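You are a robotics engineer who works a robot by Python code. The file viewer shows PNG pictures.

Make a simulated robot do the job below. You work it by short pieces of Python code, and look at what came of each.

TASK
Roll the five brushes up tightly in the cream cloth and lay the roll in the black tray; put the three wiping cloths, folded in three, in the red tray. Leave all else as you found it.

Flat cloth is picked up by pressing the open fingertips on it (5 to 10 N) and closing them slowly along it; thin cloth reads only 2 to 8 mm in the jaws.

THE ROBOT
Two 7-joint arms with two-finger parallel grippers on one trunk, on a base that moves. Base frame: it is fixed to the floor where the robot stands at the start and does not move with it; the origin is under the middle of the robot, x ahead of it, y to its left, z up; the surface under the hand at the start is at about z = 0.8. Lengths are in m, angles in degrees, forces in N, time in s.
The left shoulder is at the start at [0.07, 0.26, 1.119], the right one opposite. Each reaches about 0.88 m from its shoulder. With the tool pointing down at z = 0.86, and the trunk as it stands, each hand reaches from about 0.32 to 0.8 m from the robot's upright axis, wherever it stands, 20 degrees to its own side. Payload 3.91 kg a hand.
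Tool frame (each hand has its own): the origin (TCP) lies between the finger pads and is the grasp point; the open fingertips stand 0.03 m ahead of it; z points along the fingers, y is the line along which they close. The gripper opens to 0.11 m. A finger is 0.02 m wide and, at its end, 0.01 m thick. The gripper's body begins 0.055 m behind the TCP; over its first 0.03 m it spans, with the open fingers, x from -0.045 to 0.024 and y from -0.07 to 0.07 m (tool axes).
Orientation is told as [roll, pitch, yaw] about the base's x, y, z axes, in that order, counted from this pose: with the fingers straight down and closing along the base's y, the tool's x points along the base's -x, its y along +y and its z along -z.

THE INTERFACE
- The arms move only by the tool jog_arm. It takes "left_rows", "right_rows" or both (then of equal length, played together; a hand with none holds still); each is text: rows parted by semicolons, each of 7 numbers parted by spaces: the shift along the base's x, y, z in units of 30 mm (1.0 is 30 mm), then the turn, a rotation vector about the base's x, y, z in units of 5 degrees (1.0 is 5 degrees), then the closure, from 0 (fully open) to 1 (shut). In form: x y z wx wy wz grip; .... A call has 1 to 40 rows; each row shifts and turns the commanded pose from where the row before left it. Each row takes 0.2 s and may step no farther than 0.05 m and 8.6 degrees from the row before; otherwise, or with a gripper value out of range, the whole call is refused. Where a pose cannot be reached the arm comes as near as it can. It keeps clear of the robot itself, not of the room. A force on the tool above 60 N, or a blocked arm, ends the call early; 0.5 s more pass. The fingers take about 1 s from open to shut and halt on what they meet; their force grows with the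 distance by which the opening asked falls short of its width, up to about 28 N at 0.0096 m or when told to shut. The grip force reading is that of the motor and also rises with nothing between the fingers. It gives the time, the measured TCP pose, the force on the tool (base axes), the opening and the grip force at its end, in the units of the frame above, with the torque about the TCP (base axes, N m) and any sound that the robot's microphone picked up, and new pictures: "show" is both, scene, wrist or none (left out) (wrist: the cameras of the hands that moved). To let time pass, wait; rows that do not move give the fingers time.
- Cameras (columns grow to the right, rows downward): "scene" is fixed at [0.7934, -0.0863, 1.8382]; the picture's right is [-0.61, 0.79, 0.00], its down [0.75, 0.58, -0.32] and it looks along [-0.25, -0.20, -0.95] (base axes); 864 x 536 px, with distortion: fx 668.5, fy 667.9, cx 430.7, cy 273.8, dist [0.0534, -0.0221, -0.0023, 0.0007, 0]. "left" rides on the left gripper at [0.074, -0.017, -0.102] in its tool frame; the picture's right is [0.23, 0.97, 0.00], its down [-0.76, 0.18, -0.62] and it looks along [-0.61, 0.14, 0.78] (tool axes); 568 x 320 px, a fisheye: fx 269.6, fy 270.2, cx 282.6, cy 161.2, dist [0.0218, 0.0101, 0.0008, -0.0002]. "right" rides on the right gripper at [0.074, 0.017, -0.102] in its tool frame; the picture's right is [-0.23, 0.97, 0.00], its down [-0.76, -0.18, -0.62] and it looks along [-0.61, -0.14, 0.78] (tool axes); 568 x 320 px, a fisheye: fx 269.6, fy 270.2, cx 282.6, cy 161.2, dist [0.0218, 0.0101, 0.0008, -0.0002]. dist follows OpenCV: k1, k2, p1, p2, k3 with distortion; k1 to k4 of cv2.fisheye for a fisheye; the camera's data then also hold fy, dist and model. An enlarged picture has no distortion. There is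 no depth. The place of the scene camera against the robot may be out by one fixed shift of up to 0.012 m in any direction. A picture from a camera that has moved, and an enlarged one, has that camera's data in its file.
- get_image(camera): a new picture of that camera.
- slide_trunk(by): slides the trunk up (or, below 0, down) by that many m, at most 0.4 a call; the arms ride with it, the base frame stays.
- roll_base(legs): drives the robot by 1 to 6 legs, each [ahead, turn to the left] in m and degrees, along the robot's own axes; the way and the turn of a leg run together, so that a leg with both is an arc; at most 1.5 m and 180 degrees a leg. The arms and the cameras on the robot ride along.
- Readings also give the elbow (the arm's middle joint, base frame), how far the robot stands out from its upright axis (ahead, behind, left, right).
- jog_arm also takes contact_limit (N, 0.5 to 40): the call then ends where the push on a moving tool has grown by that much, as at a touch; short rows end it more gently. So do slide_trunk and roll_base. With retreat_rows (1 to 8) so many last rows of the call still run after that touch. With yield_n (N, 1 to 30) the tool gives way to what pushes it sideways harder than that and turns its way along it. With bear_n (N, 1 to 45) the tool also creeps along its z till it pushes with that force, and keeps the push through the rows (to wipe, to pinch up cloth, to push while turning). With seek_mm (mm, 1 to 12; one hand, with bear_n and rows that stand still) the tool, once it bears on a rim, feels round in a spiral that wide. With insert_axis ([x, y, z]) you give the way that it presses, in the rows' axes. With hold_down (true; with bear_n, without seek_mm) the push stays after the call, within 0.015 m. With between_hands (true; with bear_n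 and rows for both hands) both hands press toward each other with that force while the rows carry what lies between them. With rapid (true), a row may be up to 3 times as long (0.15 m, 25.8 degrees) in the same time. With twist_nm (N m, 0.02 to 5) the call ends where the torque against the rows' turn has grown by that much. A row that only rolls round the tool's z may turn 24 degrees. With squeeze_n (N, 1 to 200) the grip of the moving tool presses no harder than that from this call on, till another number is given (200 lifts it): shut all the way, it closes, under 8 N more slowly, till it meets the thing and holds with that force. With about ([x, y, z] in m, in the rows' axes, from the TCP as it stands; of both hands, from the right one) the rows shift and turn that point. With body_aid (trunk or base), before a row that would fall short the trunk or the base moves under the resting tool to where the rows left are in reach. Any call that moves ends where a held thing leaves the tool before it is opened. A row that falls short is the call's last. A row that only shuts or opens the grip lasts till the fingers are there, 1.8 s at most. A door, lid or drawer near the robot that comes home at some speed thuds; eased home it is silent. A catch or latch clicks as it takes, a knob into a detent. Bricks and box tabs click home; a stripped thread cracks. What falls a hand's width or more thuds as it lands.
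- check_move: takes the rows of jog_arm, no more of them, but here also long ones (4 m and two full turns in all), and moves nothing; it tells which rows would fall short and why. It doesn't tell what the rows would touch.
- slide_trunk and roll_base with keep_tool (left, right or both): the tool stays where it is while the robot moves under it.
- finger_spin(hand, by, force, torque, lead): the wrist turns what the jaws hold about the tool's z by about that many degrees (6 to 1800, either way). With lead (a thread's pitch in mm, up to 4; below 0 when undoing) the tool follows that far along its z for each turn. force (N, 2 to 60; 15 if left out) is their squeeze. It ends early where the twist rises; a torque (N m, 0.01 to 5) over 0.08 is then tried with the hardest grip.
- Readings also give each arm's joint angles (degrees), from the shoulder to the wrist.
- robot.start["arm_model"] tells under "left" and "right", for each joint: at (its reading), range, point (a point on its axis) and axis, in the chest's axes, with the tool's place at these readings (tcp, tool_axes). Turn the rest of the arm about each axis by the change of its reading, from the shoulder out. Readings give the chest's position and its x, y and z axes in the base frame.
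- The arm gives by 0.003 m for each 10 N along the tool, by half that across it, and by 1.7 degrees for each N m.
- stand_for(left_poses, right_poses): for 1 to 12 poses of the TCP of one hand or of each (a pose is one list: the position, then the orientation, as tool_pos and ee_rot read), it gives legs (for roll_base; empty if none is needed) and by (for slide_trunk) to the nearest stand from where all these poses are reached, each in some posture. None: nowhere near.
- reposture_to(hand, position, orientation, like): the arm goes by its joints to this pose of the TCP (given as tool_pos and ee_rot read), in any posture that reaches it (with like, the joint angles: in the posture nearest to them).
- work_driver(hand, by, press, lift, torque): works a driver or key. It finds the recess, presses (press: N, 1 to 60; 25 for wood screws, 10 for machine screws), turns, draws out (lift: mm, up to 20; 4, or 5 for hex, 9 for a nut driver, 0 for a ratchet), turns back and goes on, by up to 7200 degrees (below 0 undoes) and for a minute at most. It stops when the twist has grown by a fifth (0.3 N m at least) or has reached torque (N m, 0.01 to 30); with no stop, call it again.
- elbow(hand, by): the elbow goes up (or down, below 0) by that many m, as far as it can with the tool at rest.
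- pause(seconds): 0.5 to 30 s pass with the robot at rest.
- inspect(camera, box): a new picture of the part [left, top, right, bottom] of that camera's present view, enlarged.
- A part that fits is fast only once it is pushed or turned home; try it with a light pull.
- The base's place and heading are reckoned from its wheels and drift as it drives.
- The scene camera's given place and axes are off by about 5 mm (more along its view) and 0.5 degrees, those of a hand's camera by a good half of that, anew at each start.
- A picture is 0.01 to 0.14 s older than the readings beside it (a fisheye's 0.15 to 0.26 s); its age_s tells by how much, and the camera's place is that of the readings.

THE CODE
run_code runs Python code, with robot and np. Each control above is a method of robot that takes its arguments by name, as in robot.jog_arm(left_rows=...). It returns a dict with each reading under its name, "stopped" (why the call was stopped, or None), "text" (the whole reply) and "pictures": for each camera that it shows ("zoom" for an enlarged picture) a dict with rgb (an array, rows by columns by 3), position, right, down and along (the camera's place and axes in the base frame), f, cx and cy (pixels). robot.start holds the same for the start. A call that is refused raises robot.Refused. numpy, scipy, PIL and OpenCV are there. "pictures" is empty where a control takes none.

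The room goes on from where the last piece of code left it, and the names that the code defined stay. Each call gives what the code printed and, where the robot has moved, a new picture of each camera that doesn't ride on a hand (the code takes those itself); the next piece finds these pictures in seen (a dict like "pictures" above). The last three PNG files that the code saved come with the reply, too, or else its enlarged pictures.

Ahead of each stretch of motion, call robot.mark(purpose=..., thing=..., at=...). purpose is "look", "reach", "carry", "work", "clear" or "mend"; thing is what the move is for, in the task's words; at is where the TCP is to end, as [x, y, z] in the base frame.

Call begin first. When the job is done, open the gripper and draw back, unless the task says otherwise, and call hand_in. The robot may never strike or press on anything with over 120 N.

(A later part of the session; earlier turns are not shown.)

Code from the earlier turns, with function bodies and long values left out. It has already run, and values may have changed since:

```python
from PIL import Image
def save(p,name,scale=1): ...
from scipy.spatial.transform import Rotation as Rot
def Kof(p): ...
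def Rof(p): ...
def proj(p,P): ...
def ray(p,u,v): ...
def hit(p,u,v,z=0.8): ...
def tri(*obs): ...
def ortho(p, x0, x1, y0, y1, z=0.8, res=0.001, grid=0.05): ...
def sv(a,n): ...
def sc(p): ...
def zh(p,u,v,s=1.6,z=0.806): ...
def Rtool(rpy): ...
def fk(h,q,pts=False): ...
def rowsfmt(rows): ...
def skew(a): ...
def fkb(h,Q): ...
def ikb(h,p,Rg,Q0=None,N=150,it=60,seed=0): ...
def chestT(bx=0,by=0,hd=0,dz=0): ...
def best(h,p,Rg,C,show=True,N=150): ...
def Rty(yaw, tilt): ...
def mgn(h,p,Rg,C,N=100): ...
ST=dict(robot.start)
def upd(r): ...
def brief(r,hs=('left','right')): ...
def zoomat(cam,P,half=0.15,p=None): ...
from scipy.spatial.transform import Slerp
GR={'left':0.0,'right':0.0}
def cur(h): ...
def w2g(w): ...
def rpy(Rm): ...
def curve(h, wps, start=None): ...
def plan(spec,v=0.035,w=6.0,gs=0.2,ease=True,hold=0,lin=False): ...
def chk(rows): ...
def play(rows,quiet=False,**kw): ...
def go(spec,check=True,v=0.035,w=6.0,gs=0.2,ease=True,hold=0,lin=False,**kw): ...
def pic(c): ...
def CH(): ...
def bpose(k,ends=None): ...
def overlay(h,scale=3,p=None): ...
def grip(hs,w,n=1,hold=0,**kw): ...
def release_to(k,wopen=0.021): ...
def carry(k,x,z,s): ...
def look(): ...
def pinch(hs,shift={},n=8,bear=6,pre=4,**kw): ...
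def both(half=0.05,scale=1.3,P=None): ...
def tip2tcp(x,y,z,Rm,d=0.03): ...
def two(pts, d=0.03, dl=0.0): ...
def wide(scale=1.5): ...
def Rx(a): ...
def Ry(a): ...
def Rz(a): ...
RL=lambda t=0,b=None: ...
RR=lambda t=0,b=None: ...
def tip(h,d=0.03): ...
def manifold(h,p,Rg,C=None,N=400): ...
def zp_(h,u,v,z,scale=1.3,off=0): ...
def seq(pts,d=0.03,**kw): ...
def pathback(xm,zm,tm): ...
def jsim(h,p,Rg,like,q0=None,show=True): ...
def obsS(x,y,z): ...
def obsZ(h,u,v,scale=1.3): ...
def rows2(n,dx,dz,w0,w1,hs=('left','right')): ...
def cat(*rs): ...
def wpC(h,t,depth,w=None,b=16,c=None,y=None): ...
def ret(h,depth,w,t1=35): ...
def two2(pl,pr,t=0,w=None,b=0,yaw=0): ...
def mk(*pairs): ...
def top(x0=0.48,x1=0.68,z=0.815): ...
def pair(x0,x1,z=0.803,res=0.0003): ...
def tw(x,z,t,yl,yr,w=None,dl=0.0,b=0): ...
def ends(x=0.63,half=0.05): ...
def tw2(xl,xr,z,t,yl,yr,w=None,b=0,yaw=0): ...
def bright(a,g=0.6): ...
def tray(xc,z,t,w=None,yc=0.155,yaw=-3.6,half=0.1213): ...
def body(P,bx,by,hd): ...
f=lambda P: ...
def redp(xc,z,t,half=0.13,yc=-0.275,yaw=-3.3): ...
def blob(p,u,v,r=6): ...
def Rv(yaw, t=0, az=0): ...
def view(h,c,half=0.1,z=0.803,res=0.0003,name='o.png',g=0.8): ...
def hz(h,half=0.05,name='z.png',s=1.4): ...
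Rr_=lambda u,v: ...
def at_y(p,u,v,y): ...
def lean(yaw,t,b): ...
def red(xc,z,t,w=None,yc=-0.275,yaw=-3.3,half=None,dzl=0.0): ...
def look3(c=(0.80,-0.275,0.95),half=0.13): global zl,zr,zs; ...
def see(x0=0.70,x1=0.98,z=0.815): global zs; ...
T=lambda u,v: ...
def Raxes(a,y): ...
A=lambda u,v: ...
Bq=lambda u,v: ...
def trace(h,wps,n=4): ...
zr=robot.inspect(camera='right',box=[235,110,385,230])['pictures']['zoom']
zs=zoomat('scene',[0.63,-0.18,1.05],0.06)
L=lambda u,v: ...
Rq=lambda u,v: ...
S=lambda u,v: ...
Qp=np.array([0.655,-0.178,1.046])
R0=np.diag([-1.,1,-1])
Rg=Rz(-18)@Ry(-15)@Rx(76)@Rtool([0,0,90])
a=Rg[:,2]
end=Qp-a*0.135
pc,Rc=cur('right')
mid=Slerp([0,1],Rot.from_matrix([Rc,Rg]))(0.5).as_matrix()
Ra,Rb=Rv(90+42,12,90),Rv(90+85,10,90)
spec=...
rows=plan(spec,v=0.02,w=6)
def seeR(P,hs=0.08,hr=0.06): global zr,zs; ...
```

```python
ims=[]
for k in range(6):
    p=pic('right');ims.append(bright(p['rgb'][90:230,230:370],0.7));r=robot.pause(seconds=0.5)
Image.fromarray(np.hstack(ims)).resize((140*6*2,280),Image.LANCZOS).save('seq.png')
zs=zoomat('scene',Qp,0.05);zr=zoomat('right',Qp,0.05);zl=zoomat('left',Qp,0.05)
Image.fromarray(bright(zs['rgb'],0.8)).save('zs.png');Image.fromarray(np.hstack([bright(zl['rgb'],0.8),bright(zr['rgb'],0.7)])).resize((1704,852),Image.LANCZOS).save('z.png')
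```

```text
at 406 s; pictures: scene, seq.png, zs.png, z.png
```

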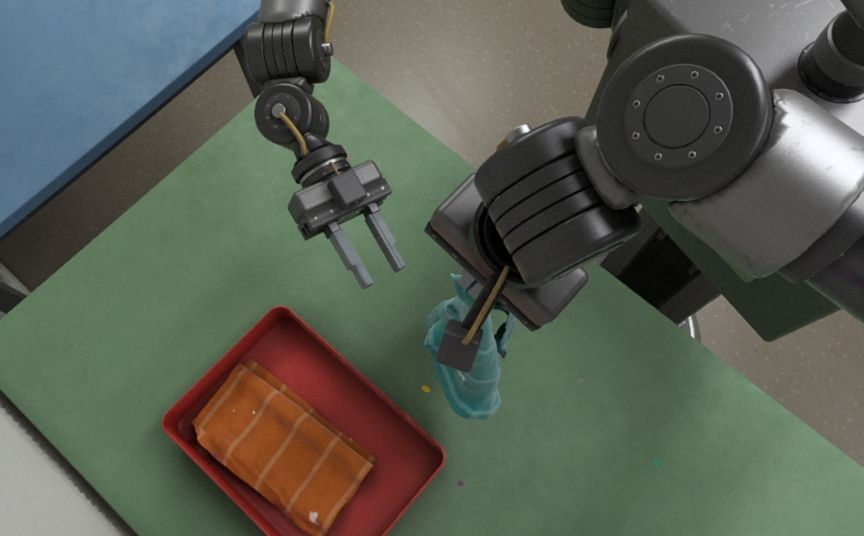

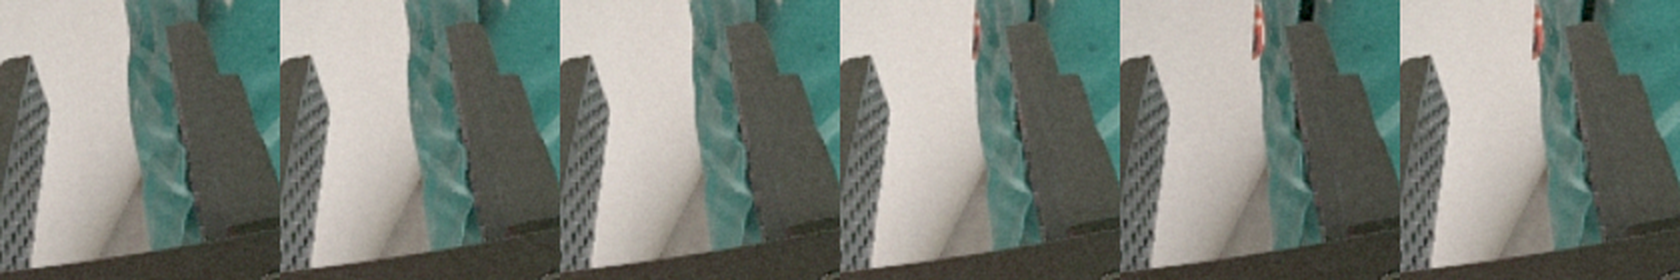

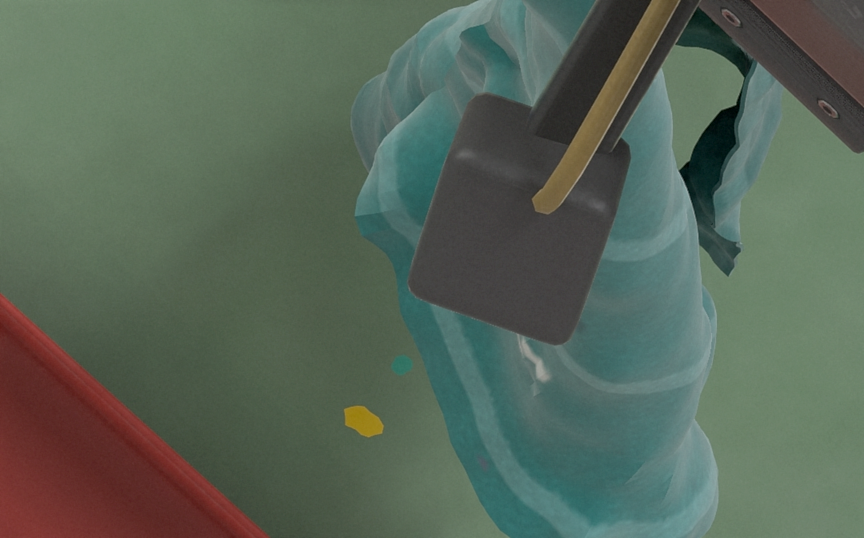

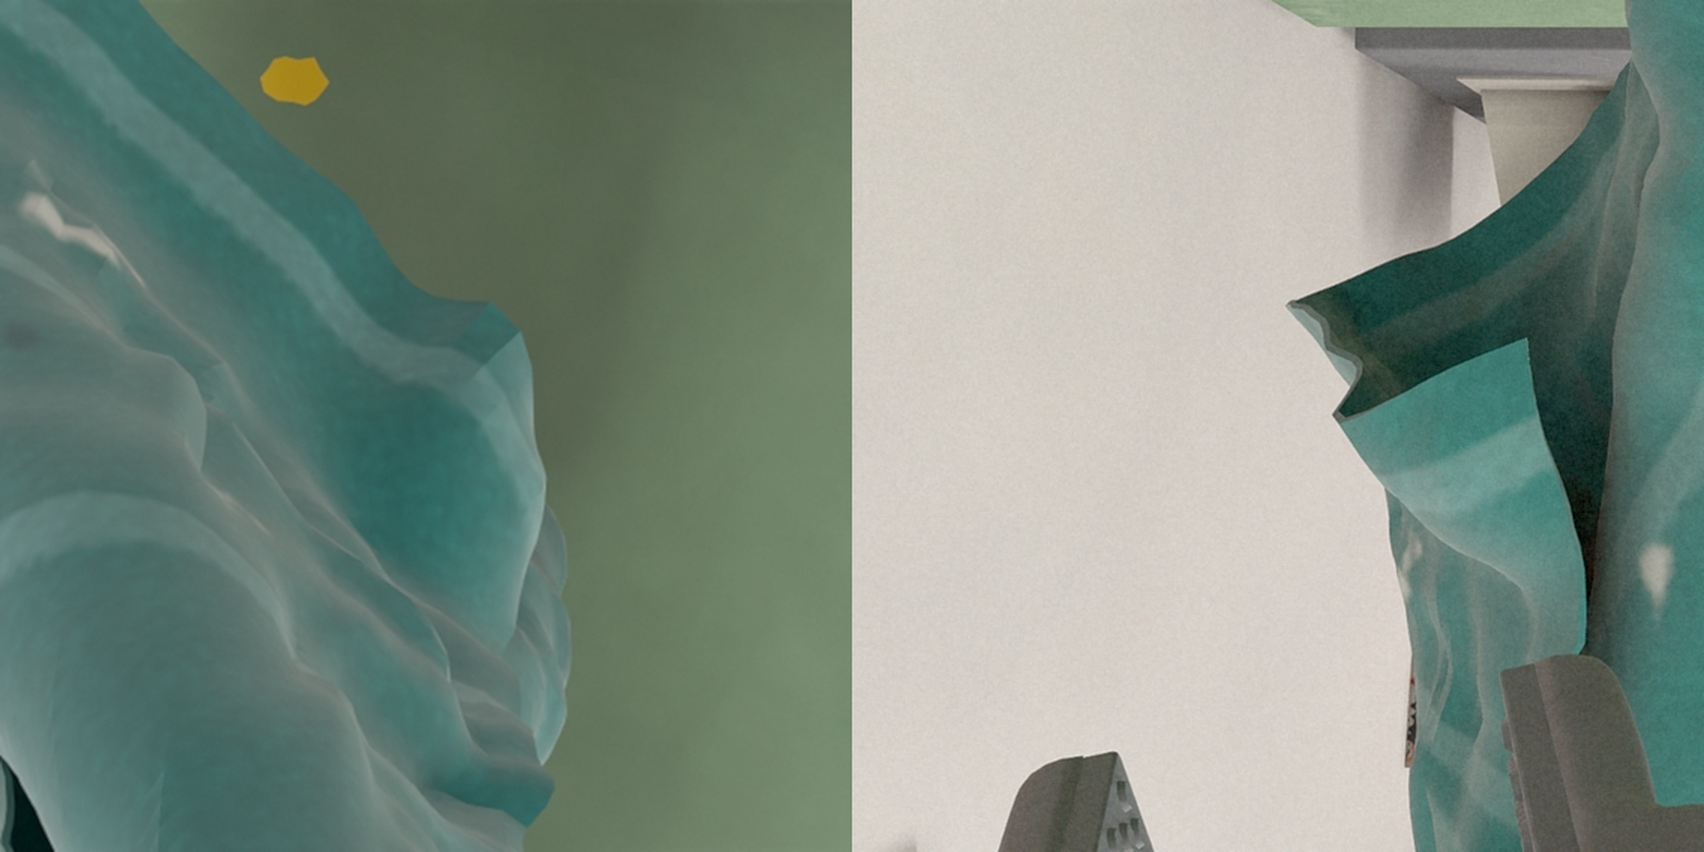

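```python
L=lambda u,v:(zl,u/1.5,v/1.5);Rq=lambda u,v:(zr,(u-852)/1.5,v/1.5)
p,Rm=cur('right')
Kk,e=tri(L(520,334),Rq(1334,415));print('kink',Kk.round(4),e,(Rm.T@(Kk-p)).round(4))
print(tri((zs,356,216),Rq(1334,415)))
X,e=tri(L(345,200),Rq(1287,303));print('far hem',X.round(3),e,(Rm.T@(X-p)).round(4))
def along(pp,u,v,zs_,p=p,Rm=Rm):
    d=Rm.T@ray(pp,u,v);o=Rm.T@(np.array(pp['position'])-p);return [(o+d*(zz-o[2])/d[2]).round(4) for zz in zs_]
for nm,u,v in[('corner',1527,339),('short hem mid',1560,500),('short hem up',1586,640),('wall',1612,380),('crease up',1520,585)]:
    print(nm,along(*Rq(u,v),[0.115,0.125,0.135]))
```

```text
kink [ 0.6485 -0.1926  1.0437] [0.0006, 0.0006] [0.0052 0.0024 0.1203]
(array([ 0.6488872 , -0.19203082,  1.04378096]), [0.0004, 0.0004])
far hem [ 0.662 -0.17   1.03 ] [0.0036, 0.0036] [0.0138 0.     0.1485]
corner [array([0.011 , 0.0301, 0.115 ]), array([0.0081, 0.0307, 0.125 ]), array([0.0052, 0.0313, 0.135 ])]
short hem mid [array([-0.0121,  0.0315,  0.115 ]), array([-0.0161,  0.0322,  0.125 ]), array([-0.02  ,  0.0328,  0.135 ])]
short hem up [array([-0.0348,  0.0325,  0.115 ]), array([-0.0398,  0.0332,  0.125 ]), array([-0.0448,  0.0339,  0.135 ])]
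wall [array([0.003 , 0.0408, 0.115 ]), array([-0.0003,  0.0418,  0.125 ]), array([-0.0035,  0.0429,  0.135 ])]
crease up [array([-0.0237,  0.0239,  0.115 ]), array([-0.0282,  0.0242,  0.125 ]), array([-0.0326,  0.0245,  0.135 ])]
at 406 s; pictures: none, as the robot has not moved
```

```python
tgt=p+Rm@np.array([-0.006,0.015,0.111])
r=go({'right':[(p+Rm@np.array([-0.004,0.014,0.05]),Rg,0.042),(tgt,Rg,0.042)]},v=0.016,quiet=True)
hz('right',0.05,name='z0.png',s=1.2)
n=6;dv=Rm@np.array([0,-0.008,-0.007])/n/0.03;g0=GR['right']
r=play({'right':[[*dv,0,0,0,g0+(1-g0)*(i+1)/n] for i in range(n)]+[[0,0,0,0,0,0,1]]},squeeze_n=200)
hz('right',0.05)
```

```text
t=410.1 stopped=None
 right p=[0.6368, -0.2016, 1.0571] rot=[-48.3, -69.7, 118.4] F=[0.0, 0.2, -0.3] w=0.0019 gf=22.0 q=[75, 51, -90, 122, -12, 11, 57]
at 410 s; pictures: scene, z0.png, z.png
```

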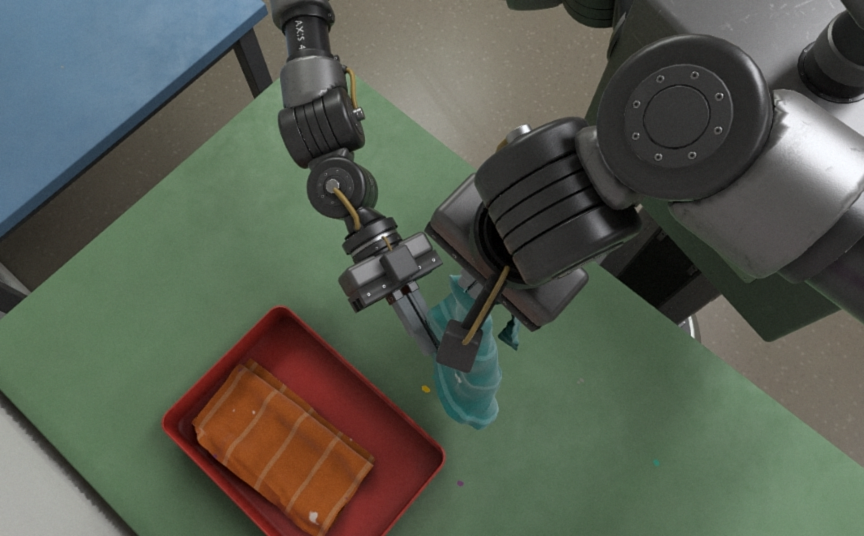

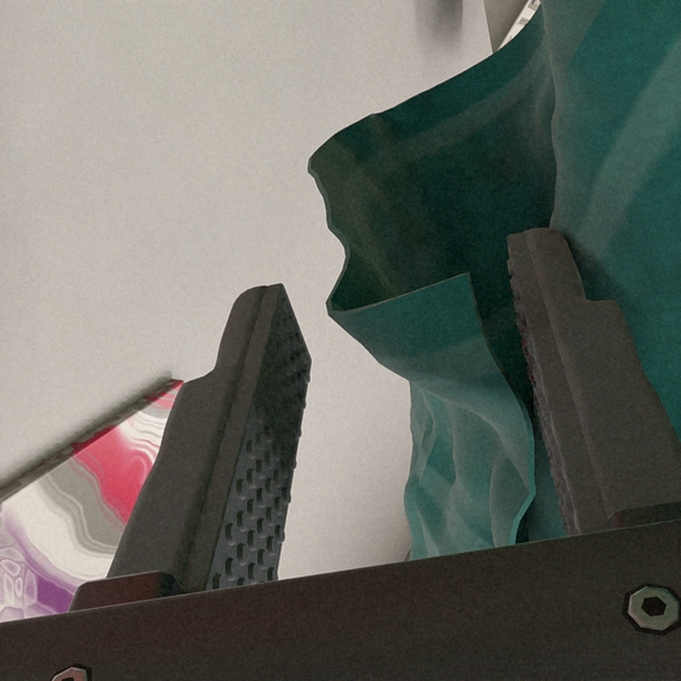

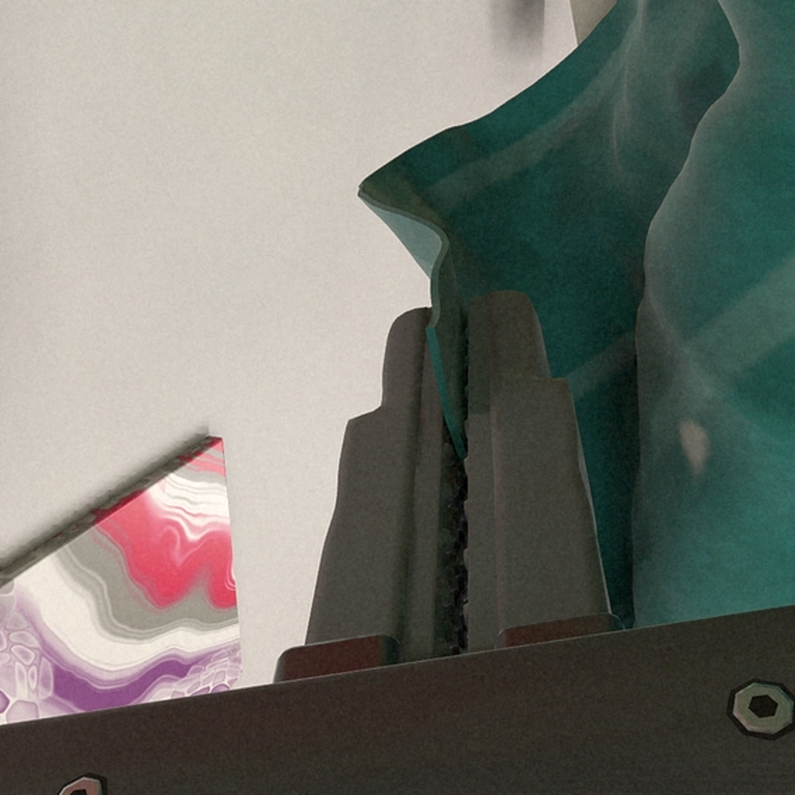

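```python
robot.mark(purpose='work',thing='teal wiping cloth, spread between both hands',at=[0.69,-0.39,1.25])
print(tip('left'),tip('right'),np.linalg.norm(tip('left')-tip('right')))
Ls=[((0.635,-0.155,1.26),lean(150,-3,-18)),((0.66,-0.16,1.24),lean(118,-7,-30)),((0.69,-0.175,1.225),Rz(-3.3)@lean(90,-10,-42))]
Rs=[((0.655,-0.255,1.075),Rz(-12)@lean(90,-13,60)),((0.668,-0.335,1.135),Rz(-7)@lean(90,-11,36)),((0.678,-0.378,1.205),Rz(-3.3)@lean(90,-10,10))]
for a_,b_ in zip(Ls,Rs): print(np.linalg.norm(np.array(a_[0])-b_[0]))
spec={'left':[(tip2tcp(*p,R),R,None) for p,R in Ls],'right':[(tip2tcp(*p,R),R,None) for p,R in Rs]}
r=go(spec,v=0.022,w=7)
def tauten(lim=1.8,yaw=-3.3,n=8):
    u=Rz(yaw)@np.array([0,1,0.])
    r=play({'left':[[*(u*0.003/0.03),0,0,0,1]]*n,'right':[[*(-u*0.003/0.03),0,0,0,1]]*n},contact_limit=lim)
    print(tip('left'),tip('right'),np.linalg.norm(tip('left')-tip('right')))
wide(1.5)
zs=zoomat('scene',[0.69,-0.27,1.05],0.14);Image.fromarray(bright(zs['rgb'],0.8)).save('zs.png')
```

```text
[ 0.61971013 -0.1595726   1.26436711] [ 0.64760094 -0.17448172  1.05017624] 0.2165130694834847
0.21124630174277612
0.2042400548374388
0.2043355084169171
t=413.9 stopped=None
 left p=[0.6878, -0.1543, 1.2473] rot=[-13.3, 41.4, 77.8] F=[-0.2, -0.2, 0.3] w=0.0019 gf=28.2 q=[133, 23, -105, 113, -37, 13, -63]
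 right p=[0.6724, -0.3831, 1.2347] rot=[-10.2, -9.6, 88.4] F=[0.0, 0.3, -0.5] w=0.0019 gf=21.3 q=[137, 31, -117, 94, -72, 39, 49]
at 414 s; pictures: scene, wide.png, zs.png
```

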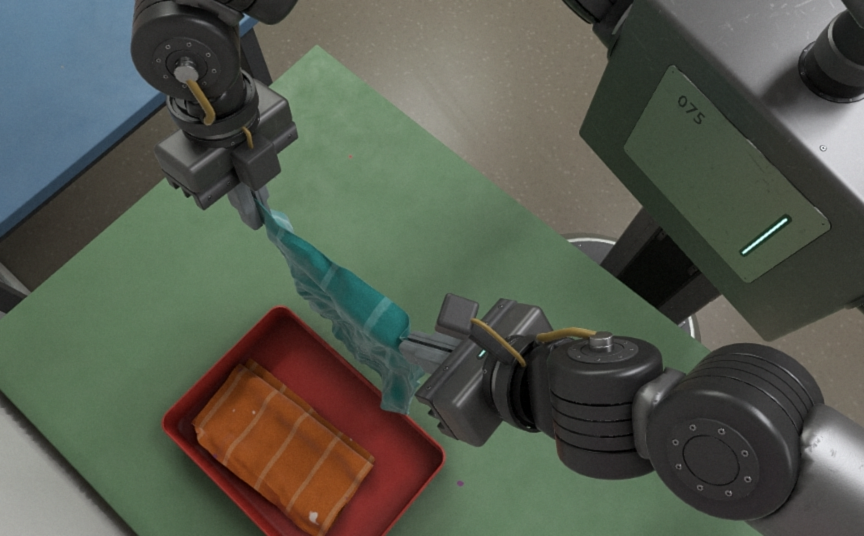

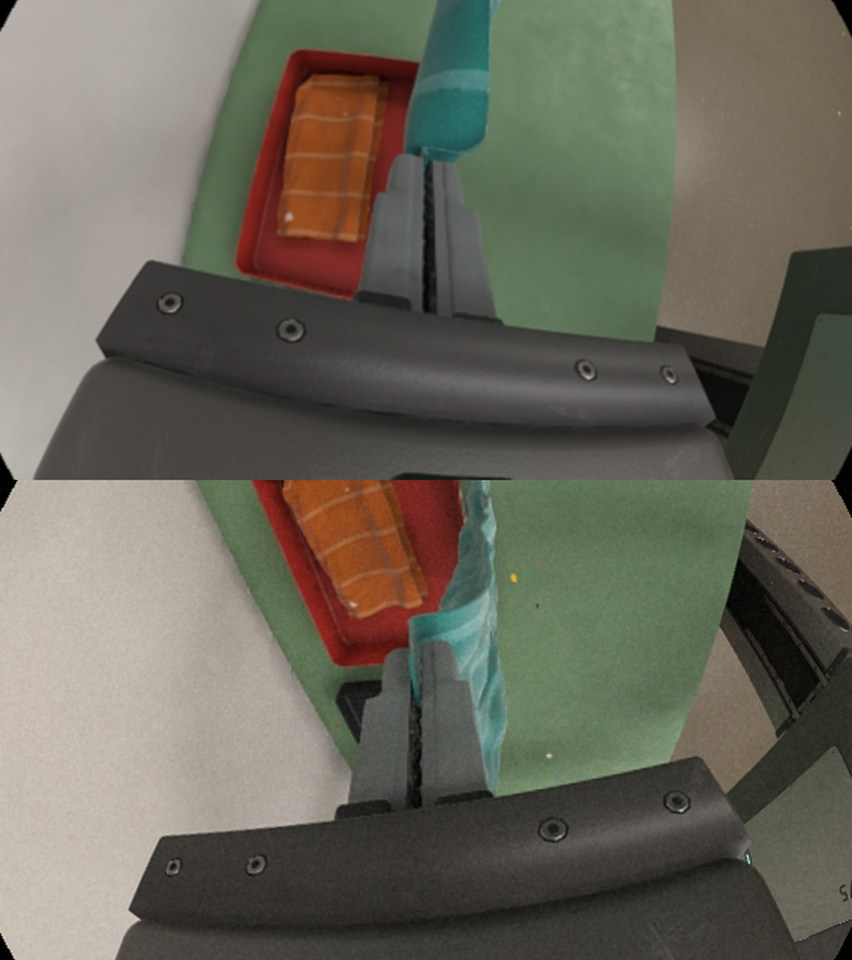

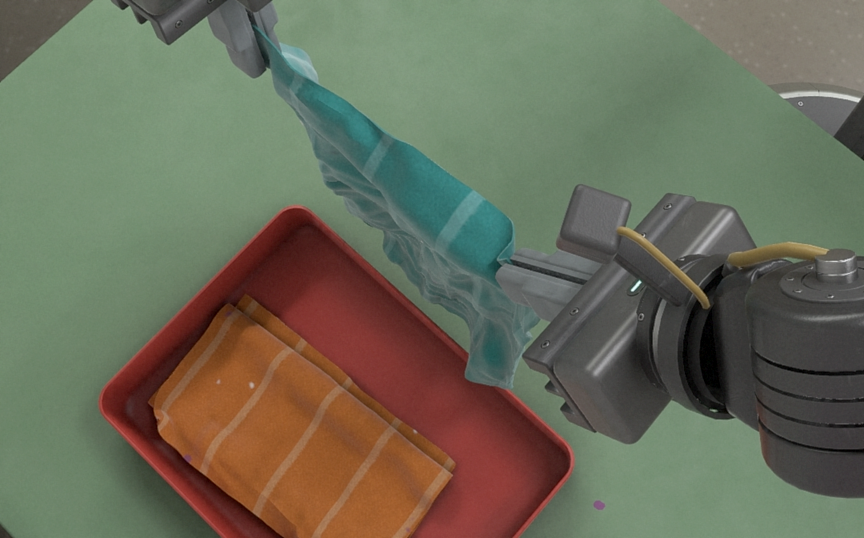

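```python
tauten()
zs=zoomat('scene',[0.69,-0.27,1.05],0.14);Image.fromarray(bright(zs['rgb'],0.8)).save('zs.png');wide(1.5)
```

```text
t=416.9 stopped=stopped in row 4 (left hand): the force on the tool changed by as much as was asked; the commanded pose now lies on the row's line, as far along as the tool got
 left p=[0.6883, -0.1487, 1.2469] rot=[-13.2, 41.4, 77.9] F=[-0.6, -1.5, 0.0] w=0.0019 gf=28.5 q=[133, 24, -105, 114, -38, 13, -64]
 right p=[0.6725, -0.3888, 1.2334] rot=[-10.2, -9.6, 88.4] F=[0.1, 1.3, -0.5] w=0.0019 gf=21.5 q=[137, 32, -117, 93, -72, 39, 48]
[ 0.69094951 -0.16902206  1.22499123] [ 0.67794796 -0.38402626  1.20428761] 0.21638967050373578
at 417 s; pictures: scene, zs.png, wide.png
```

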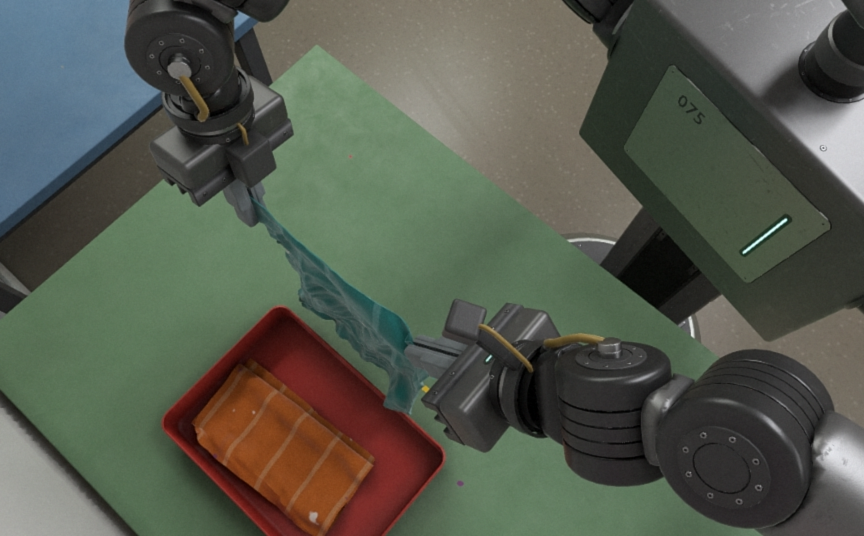

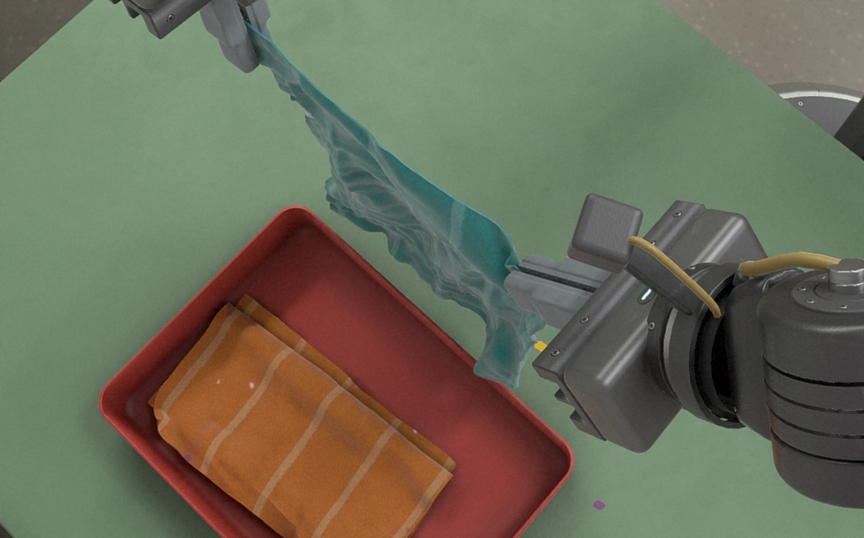

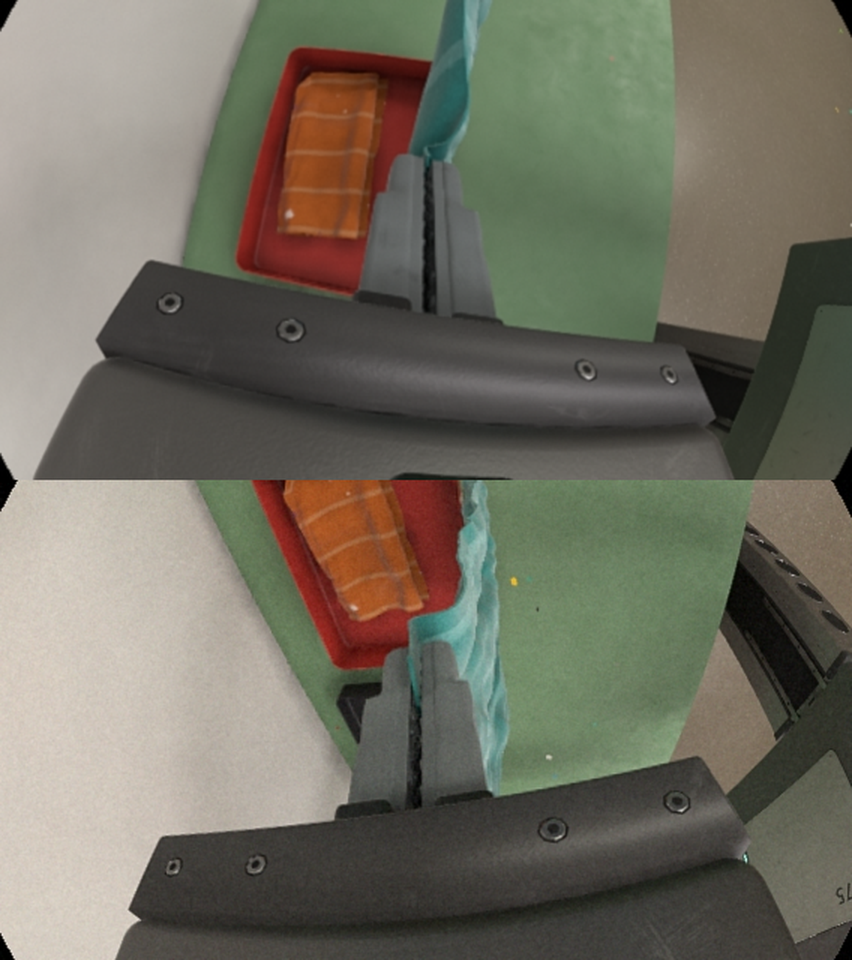

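```python
print('bottom corner',[hit(zs,515,387,z).round(3) for z in(0.85,0.87,0.89)])
def red2(xc,z,t,w=None,yc=-0.283,yaw=-1.5,off=(0,0.02),half=0.1077,bl=42,br=10,yl=90):
    u=Rz(yaw)@np.array([0,half,0]);c=np.array([xc,yc,z])
    Rl=Rz(yaw)@lean(yl,t,-bl);Rr=Rz(yaw)@lean(90,t,br)
    return (tip2tcp(*(c+u+[off[0],0,off[1]]),Rl),Rl,w),(tip2tcp(*(c-u),Rr),Rr,w)
P1=[red2(0.735,1.222,-13),red2(0.783,1.21,-16),red2(0.790,1.175,-17)]
P2=[red2(0.80,1.150,-18),red2(0.85,1.10,-22),red2(0.902,1.048,-26)]
P3=[red2(0.84,0.99,-19),red2(0.775,0.925,-12),red2(0.83,0.90,-15),red2(0.875,0.85,-19,off=(0.018,0.005))]
print(chk(plan(mk(*(P1+P2+P3)),v=0.03))[:300])
robot.mark(purpose='carry',thing='teal wiping cloth, to the red tray',at=[0.79,-0.155,1.22])
r=go(mk(*P1),v=0.014,w=3,quiet=True)
r=upd(robot.pause(seconds=1))
robot.mark(purpose='work',thing='teal wiping cloth, fold in three in the red tray',at=[0.89,-0.155,1.09])
r=go(mk(*P2),v=0.012,w=3,lin=True)
see()
```

```text
bottom corner [array([ 0.707, -0.174,  0.85 ]), array([ 0.709, -0.172,  0.87 ]), array([ 0.711, -0.17 ,  0.89 ])]
every row is in reach
t=425.8 stopped=None
 left p=[0.8958, -0.1548, 1.0876] rot=[-33.2, 37.0, 67.1] F=[-0.6, -1.9, 0.1] w=0.0019 gf=28.2 q=[111, 21, -120, 88, -24, 1, -100]
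 right p=[0.8854, -0.3952, 1.0734] rot=[-26.3, -9.0, 93.0] F=[0.5, 1.4, -0.5] w=0.0019 gf=21.6 q=[109, 17, -121, 59, -48, 24, 35]
at 426 s; pictures: scene, os.png, wide.png
```

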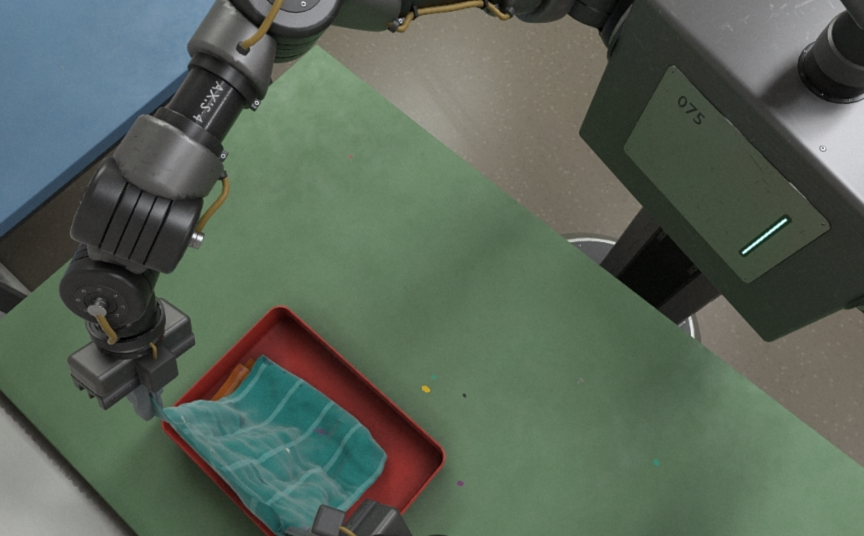

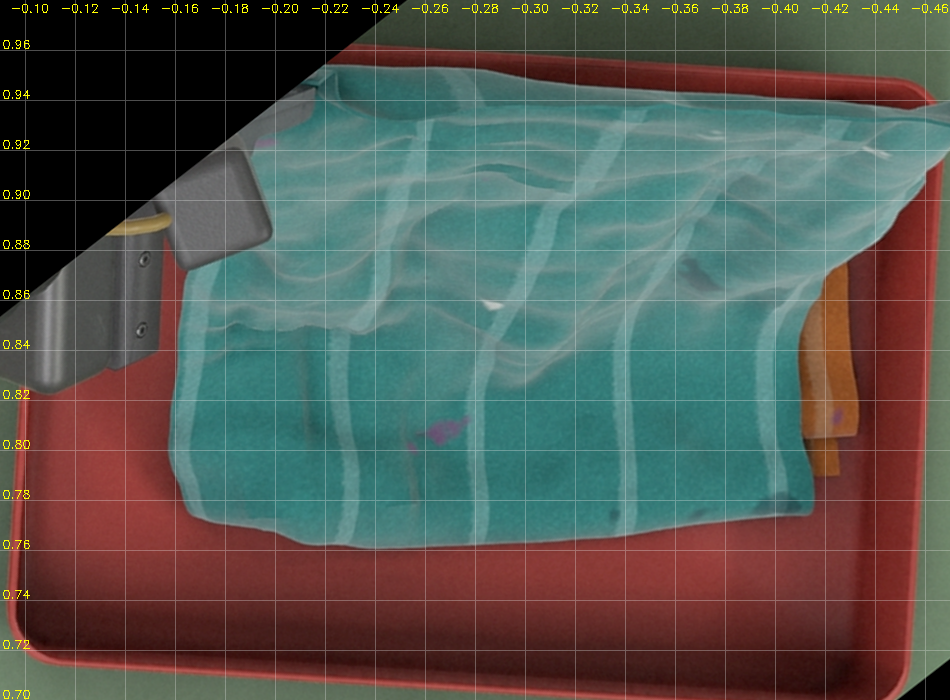

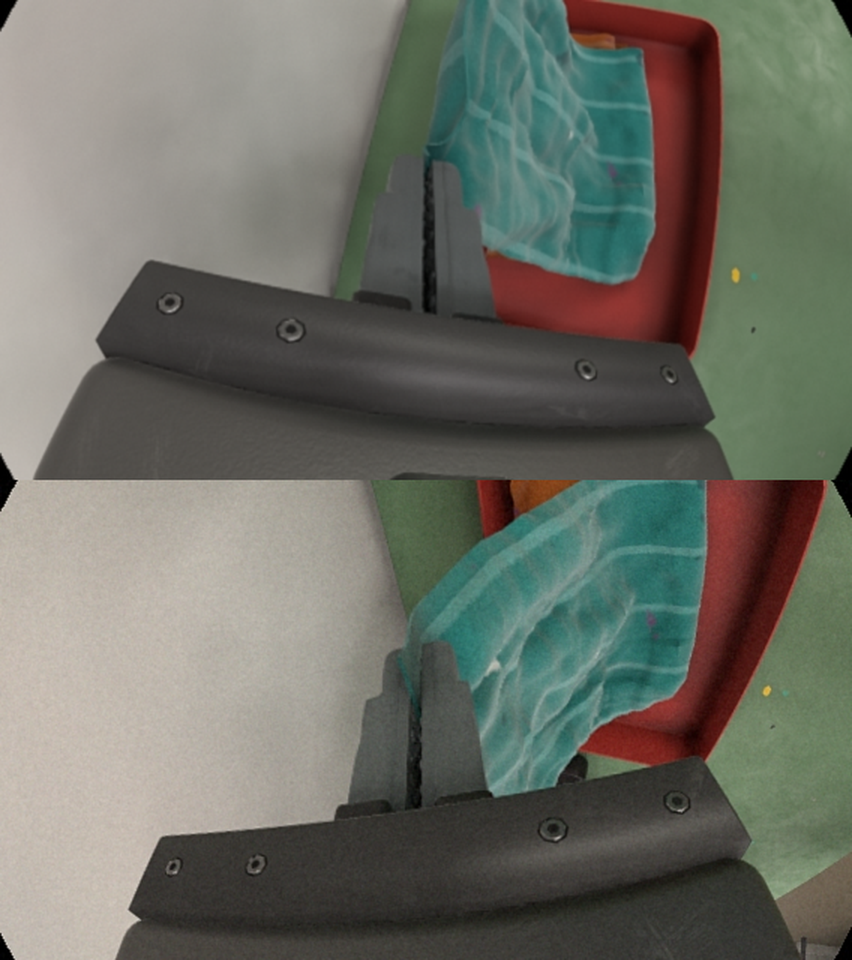

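```python
a=zoomat('scene',[0.79,-0.40,0.815],0.035)['rgb'];b=zoomat('scene',[0.79,-0.17,0.815],0.035)['rgb']
Image.fromarray(bright(np.vstack([a,b]),0.75)).save('zs.png')
a=zoomat('left',[0.79,-0.17,0.815],0.04)['rgb'];b=zoomat('left',[0.79,-0.40,0.815],0.04)['rgb'];c=zoomat('right',[0.79,-0.18,0.815],0.05)['rgb']
Image.fromarray(bright(np.hstack([a,b,c]),0.75)).save('z.png')
```

```text
at 426 s; pictures: zs.png, z.png
```

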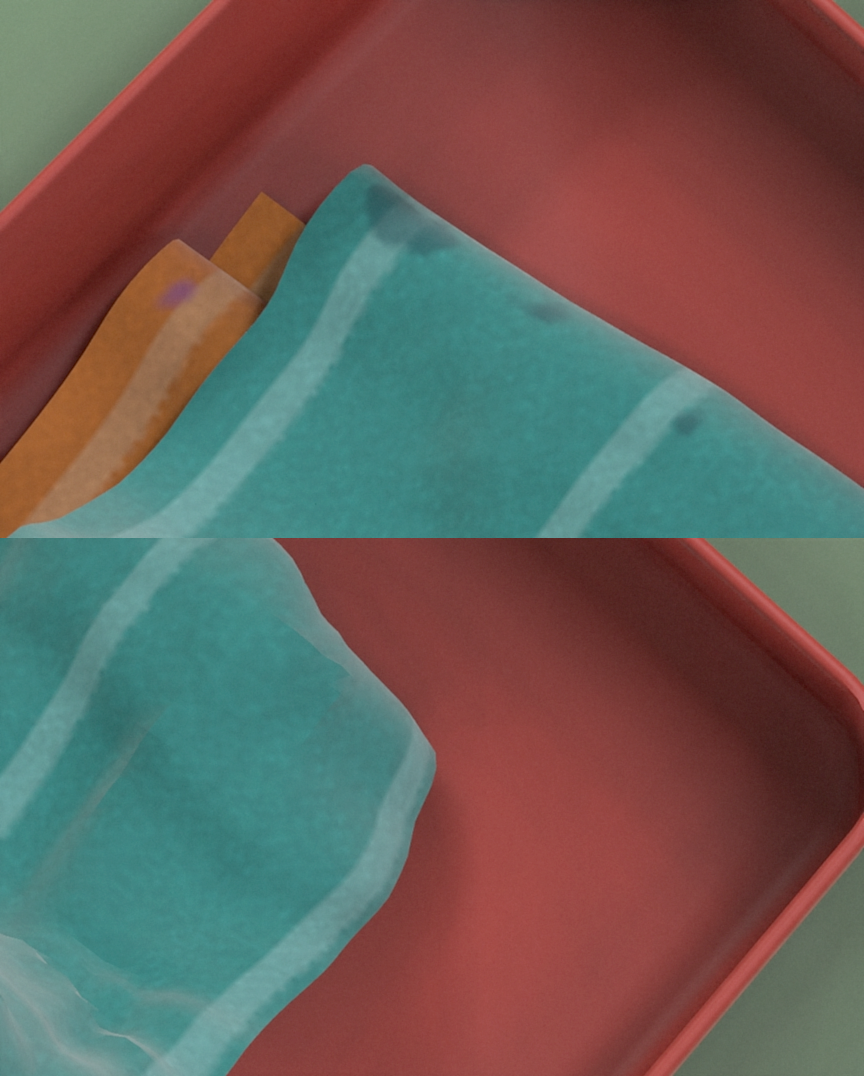

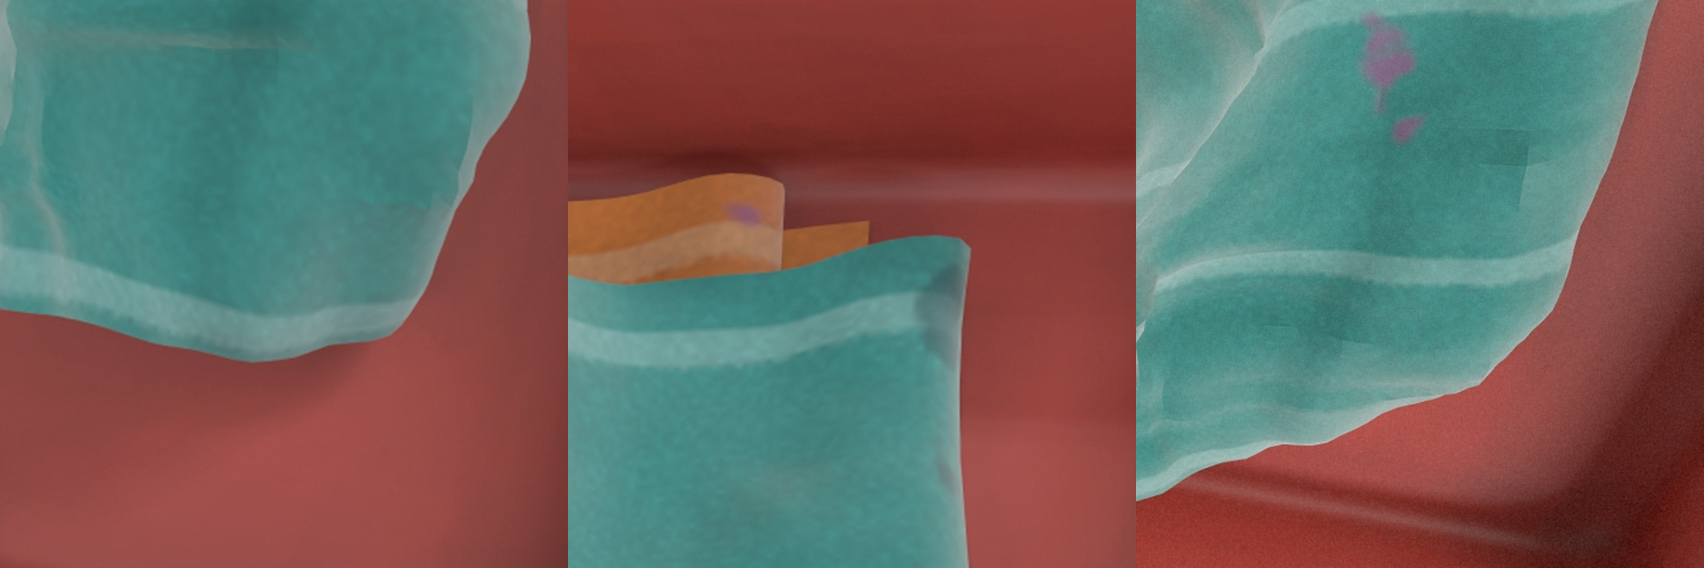

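```python
robot.mark(purpose='mend',thing='teal wiping cloth, tucked hem',at=[0.90,-0.155,1.24])
P=[red2(0.898,1.12,-27),red2(0.905,1.205,-28)]
r=go(mk(*P),v=0.016,w=3)
r=upd(robot.pause(seconds=1.5))
see(); zs=zoomat('scene',[0.90,-0.29,0.88],0.10);Image.fromarray(bright(zs['rgb'],0.8)).save('zs.png')
```

```text
t=428.9 stopped=None
 left p=[0.8979, -0.1549, 1.245] rot=[-36.1, 36.1, 65.1] F=[-0.8, -2.2, -0.1] w=0.0019 gf=27.6 q=[125, 20, -116, 82, -32, 15, -96]
 right p=[0.8883, -0.3961, 1.2319] rot=[-28.4, -9.0, 93.2] F=[0.4, 2.2, -0.6] w=0.0019 gf=21.9 q=[122, 10, -127, 44, -54, 43, 32]
at 431 s; pictures: scene, os.png, wide.png, zs.png
```

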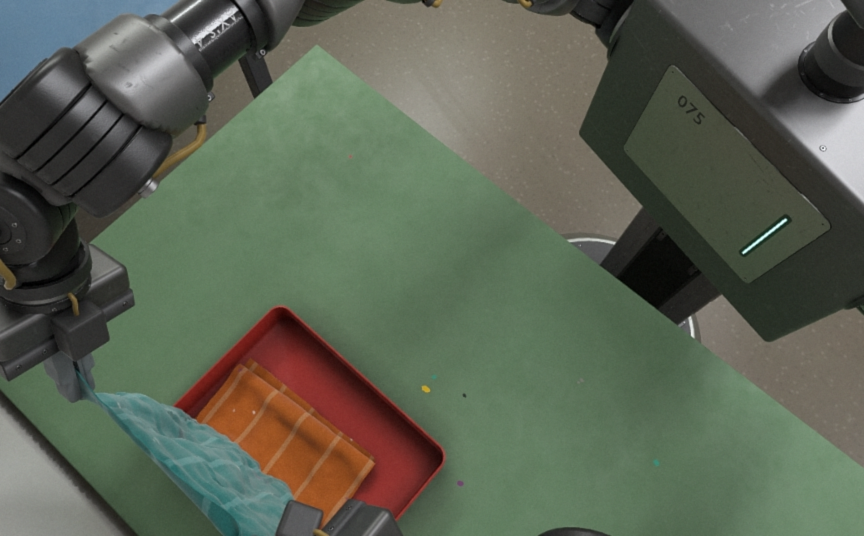

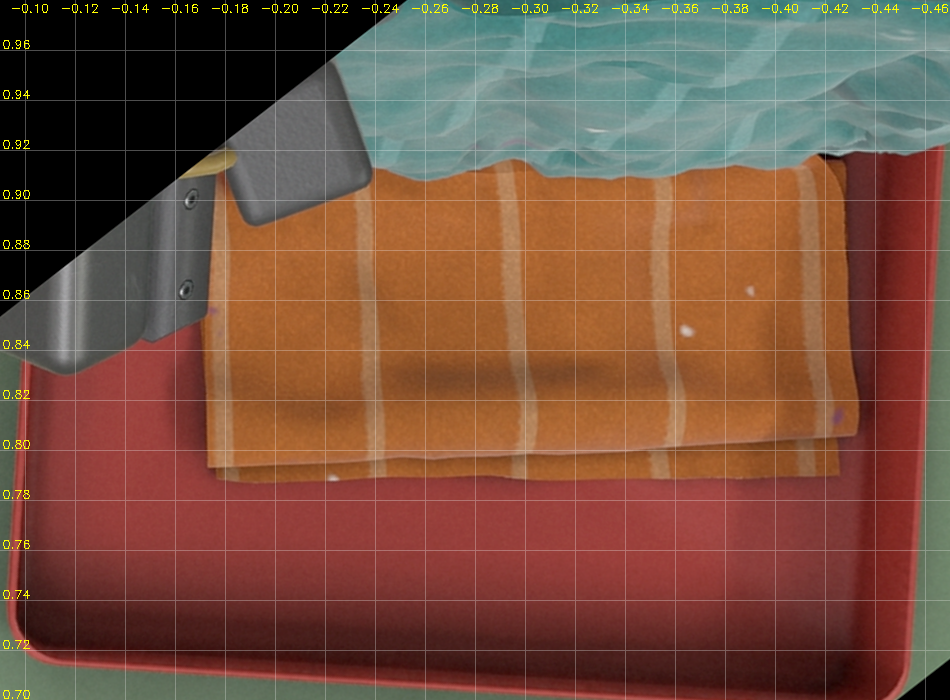

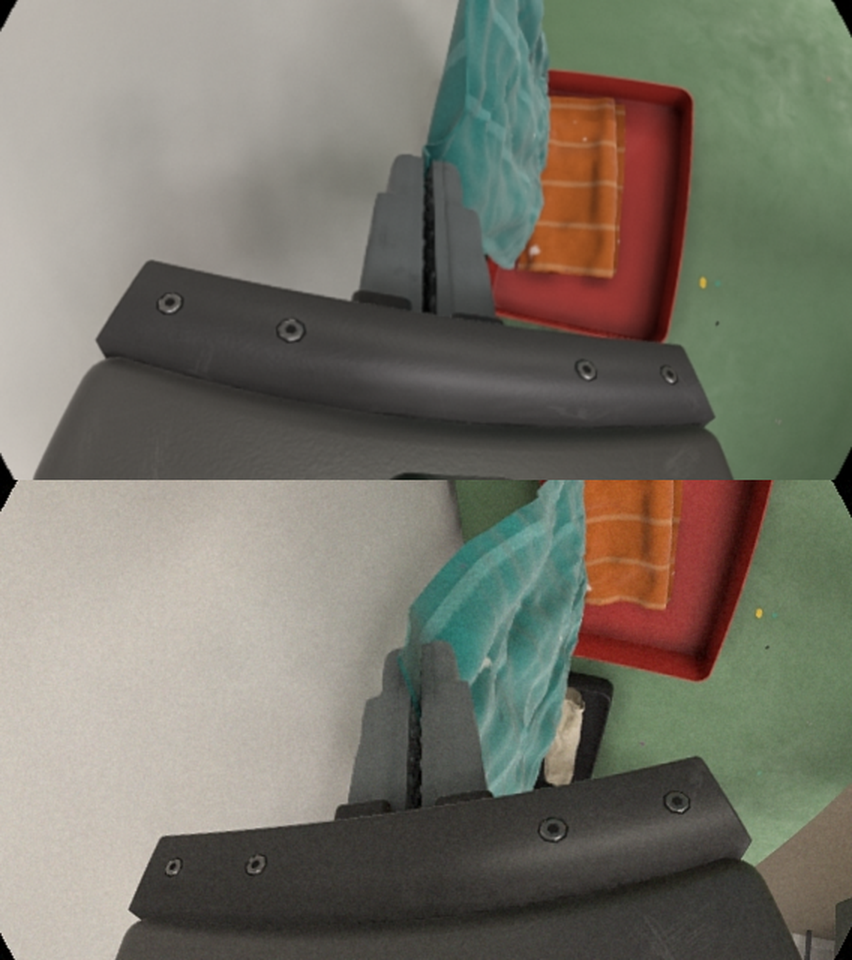

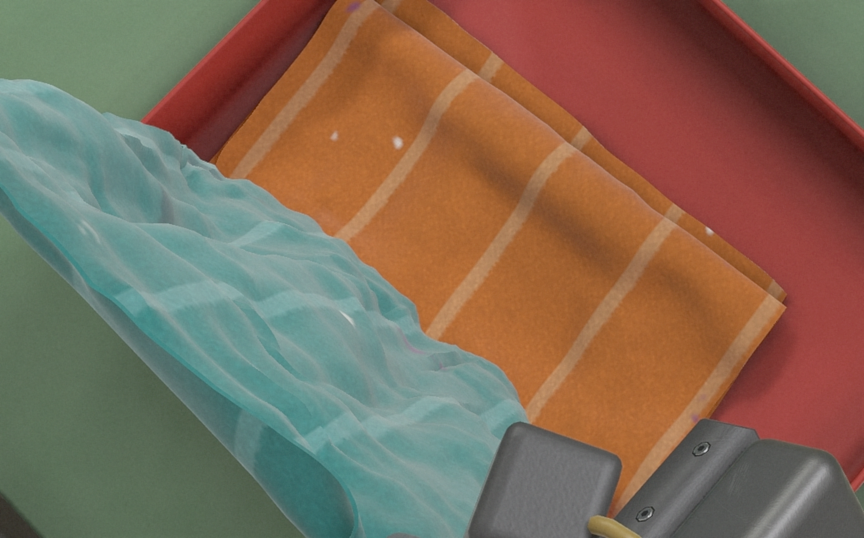

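```python
robot.mark(purpose='work',thing='teal wiping cloth, fold in three in the red tray',at=[0.79,-0.155,1.09])
P=[red2(0.897,1.182,-27),red2(0.878,1.153,-25),red2(0.792,1.055,-16)]
r=go(mk(*P),v=0.011,w=3,lin=True)
see()
```

```text
t=435.4 stopped=None
 left p=[0.7883, -0.1554, 1.0968] rot=[-21.1, 39.7, 74.8] F=[-0.4, -1.7, -0.3] w=0.0019 gf=27.9 q=[115, 23, -115, 106, -30, -3, -84]
 right p=[0.7804, -0.3956, 1.0831] rot=[-16.3, -9.4, 91.2] F=[0.4, 1.2, -0.4] w=0.0019 gf=21.7 q=[117, 27, -120, 82, -56, 23, 43]
at 436 s; pictures: scene, os.png, wide.png
```

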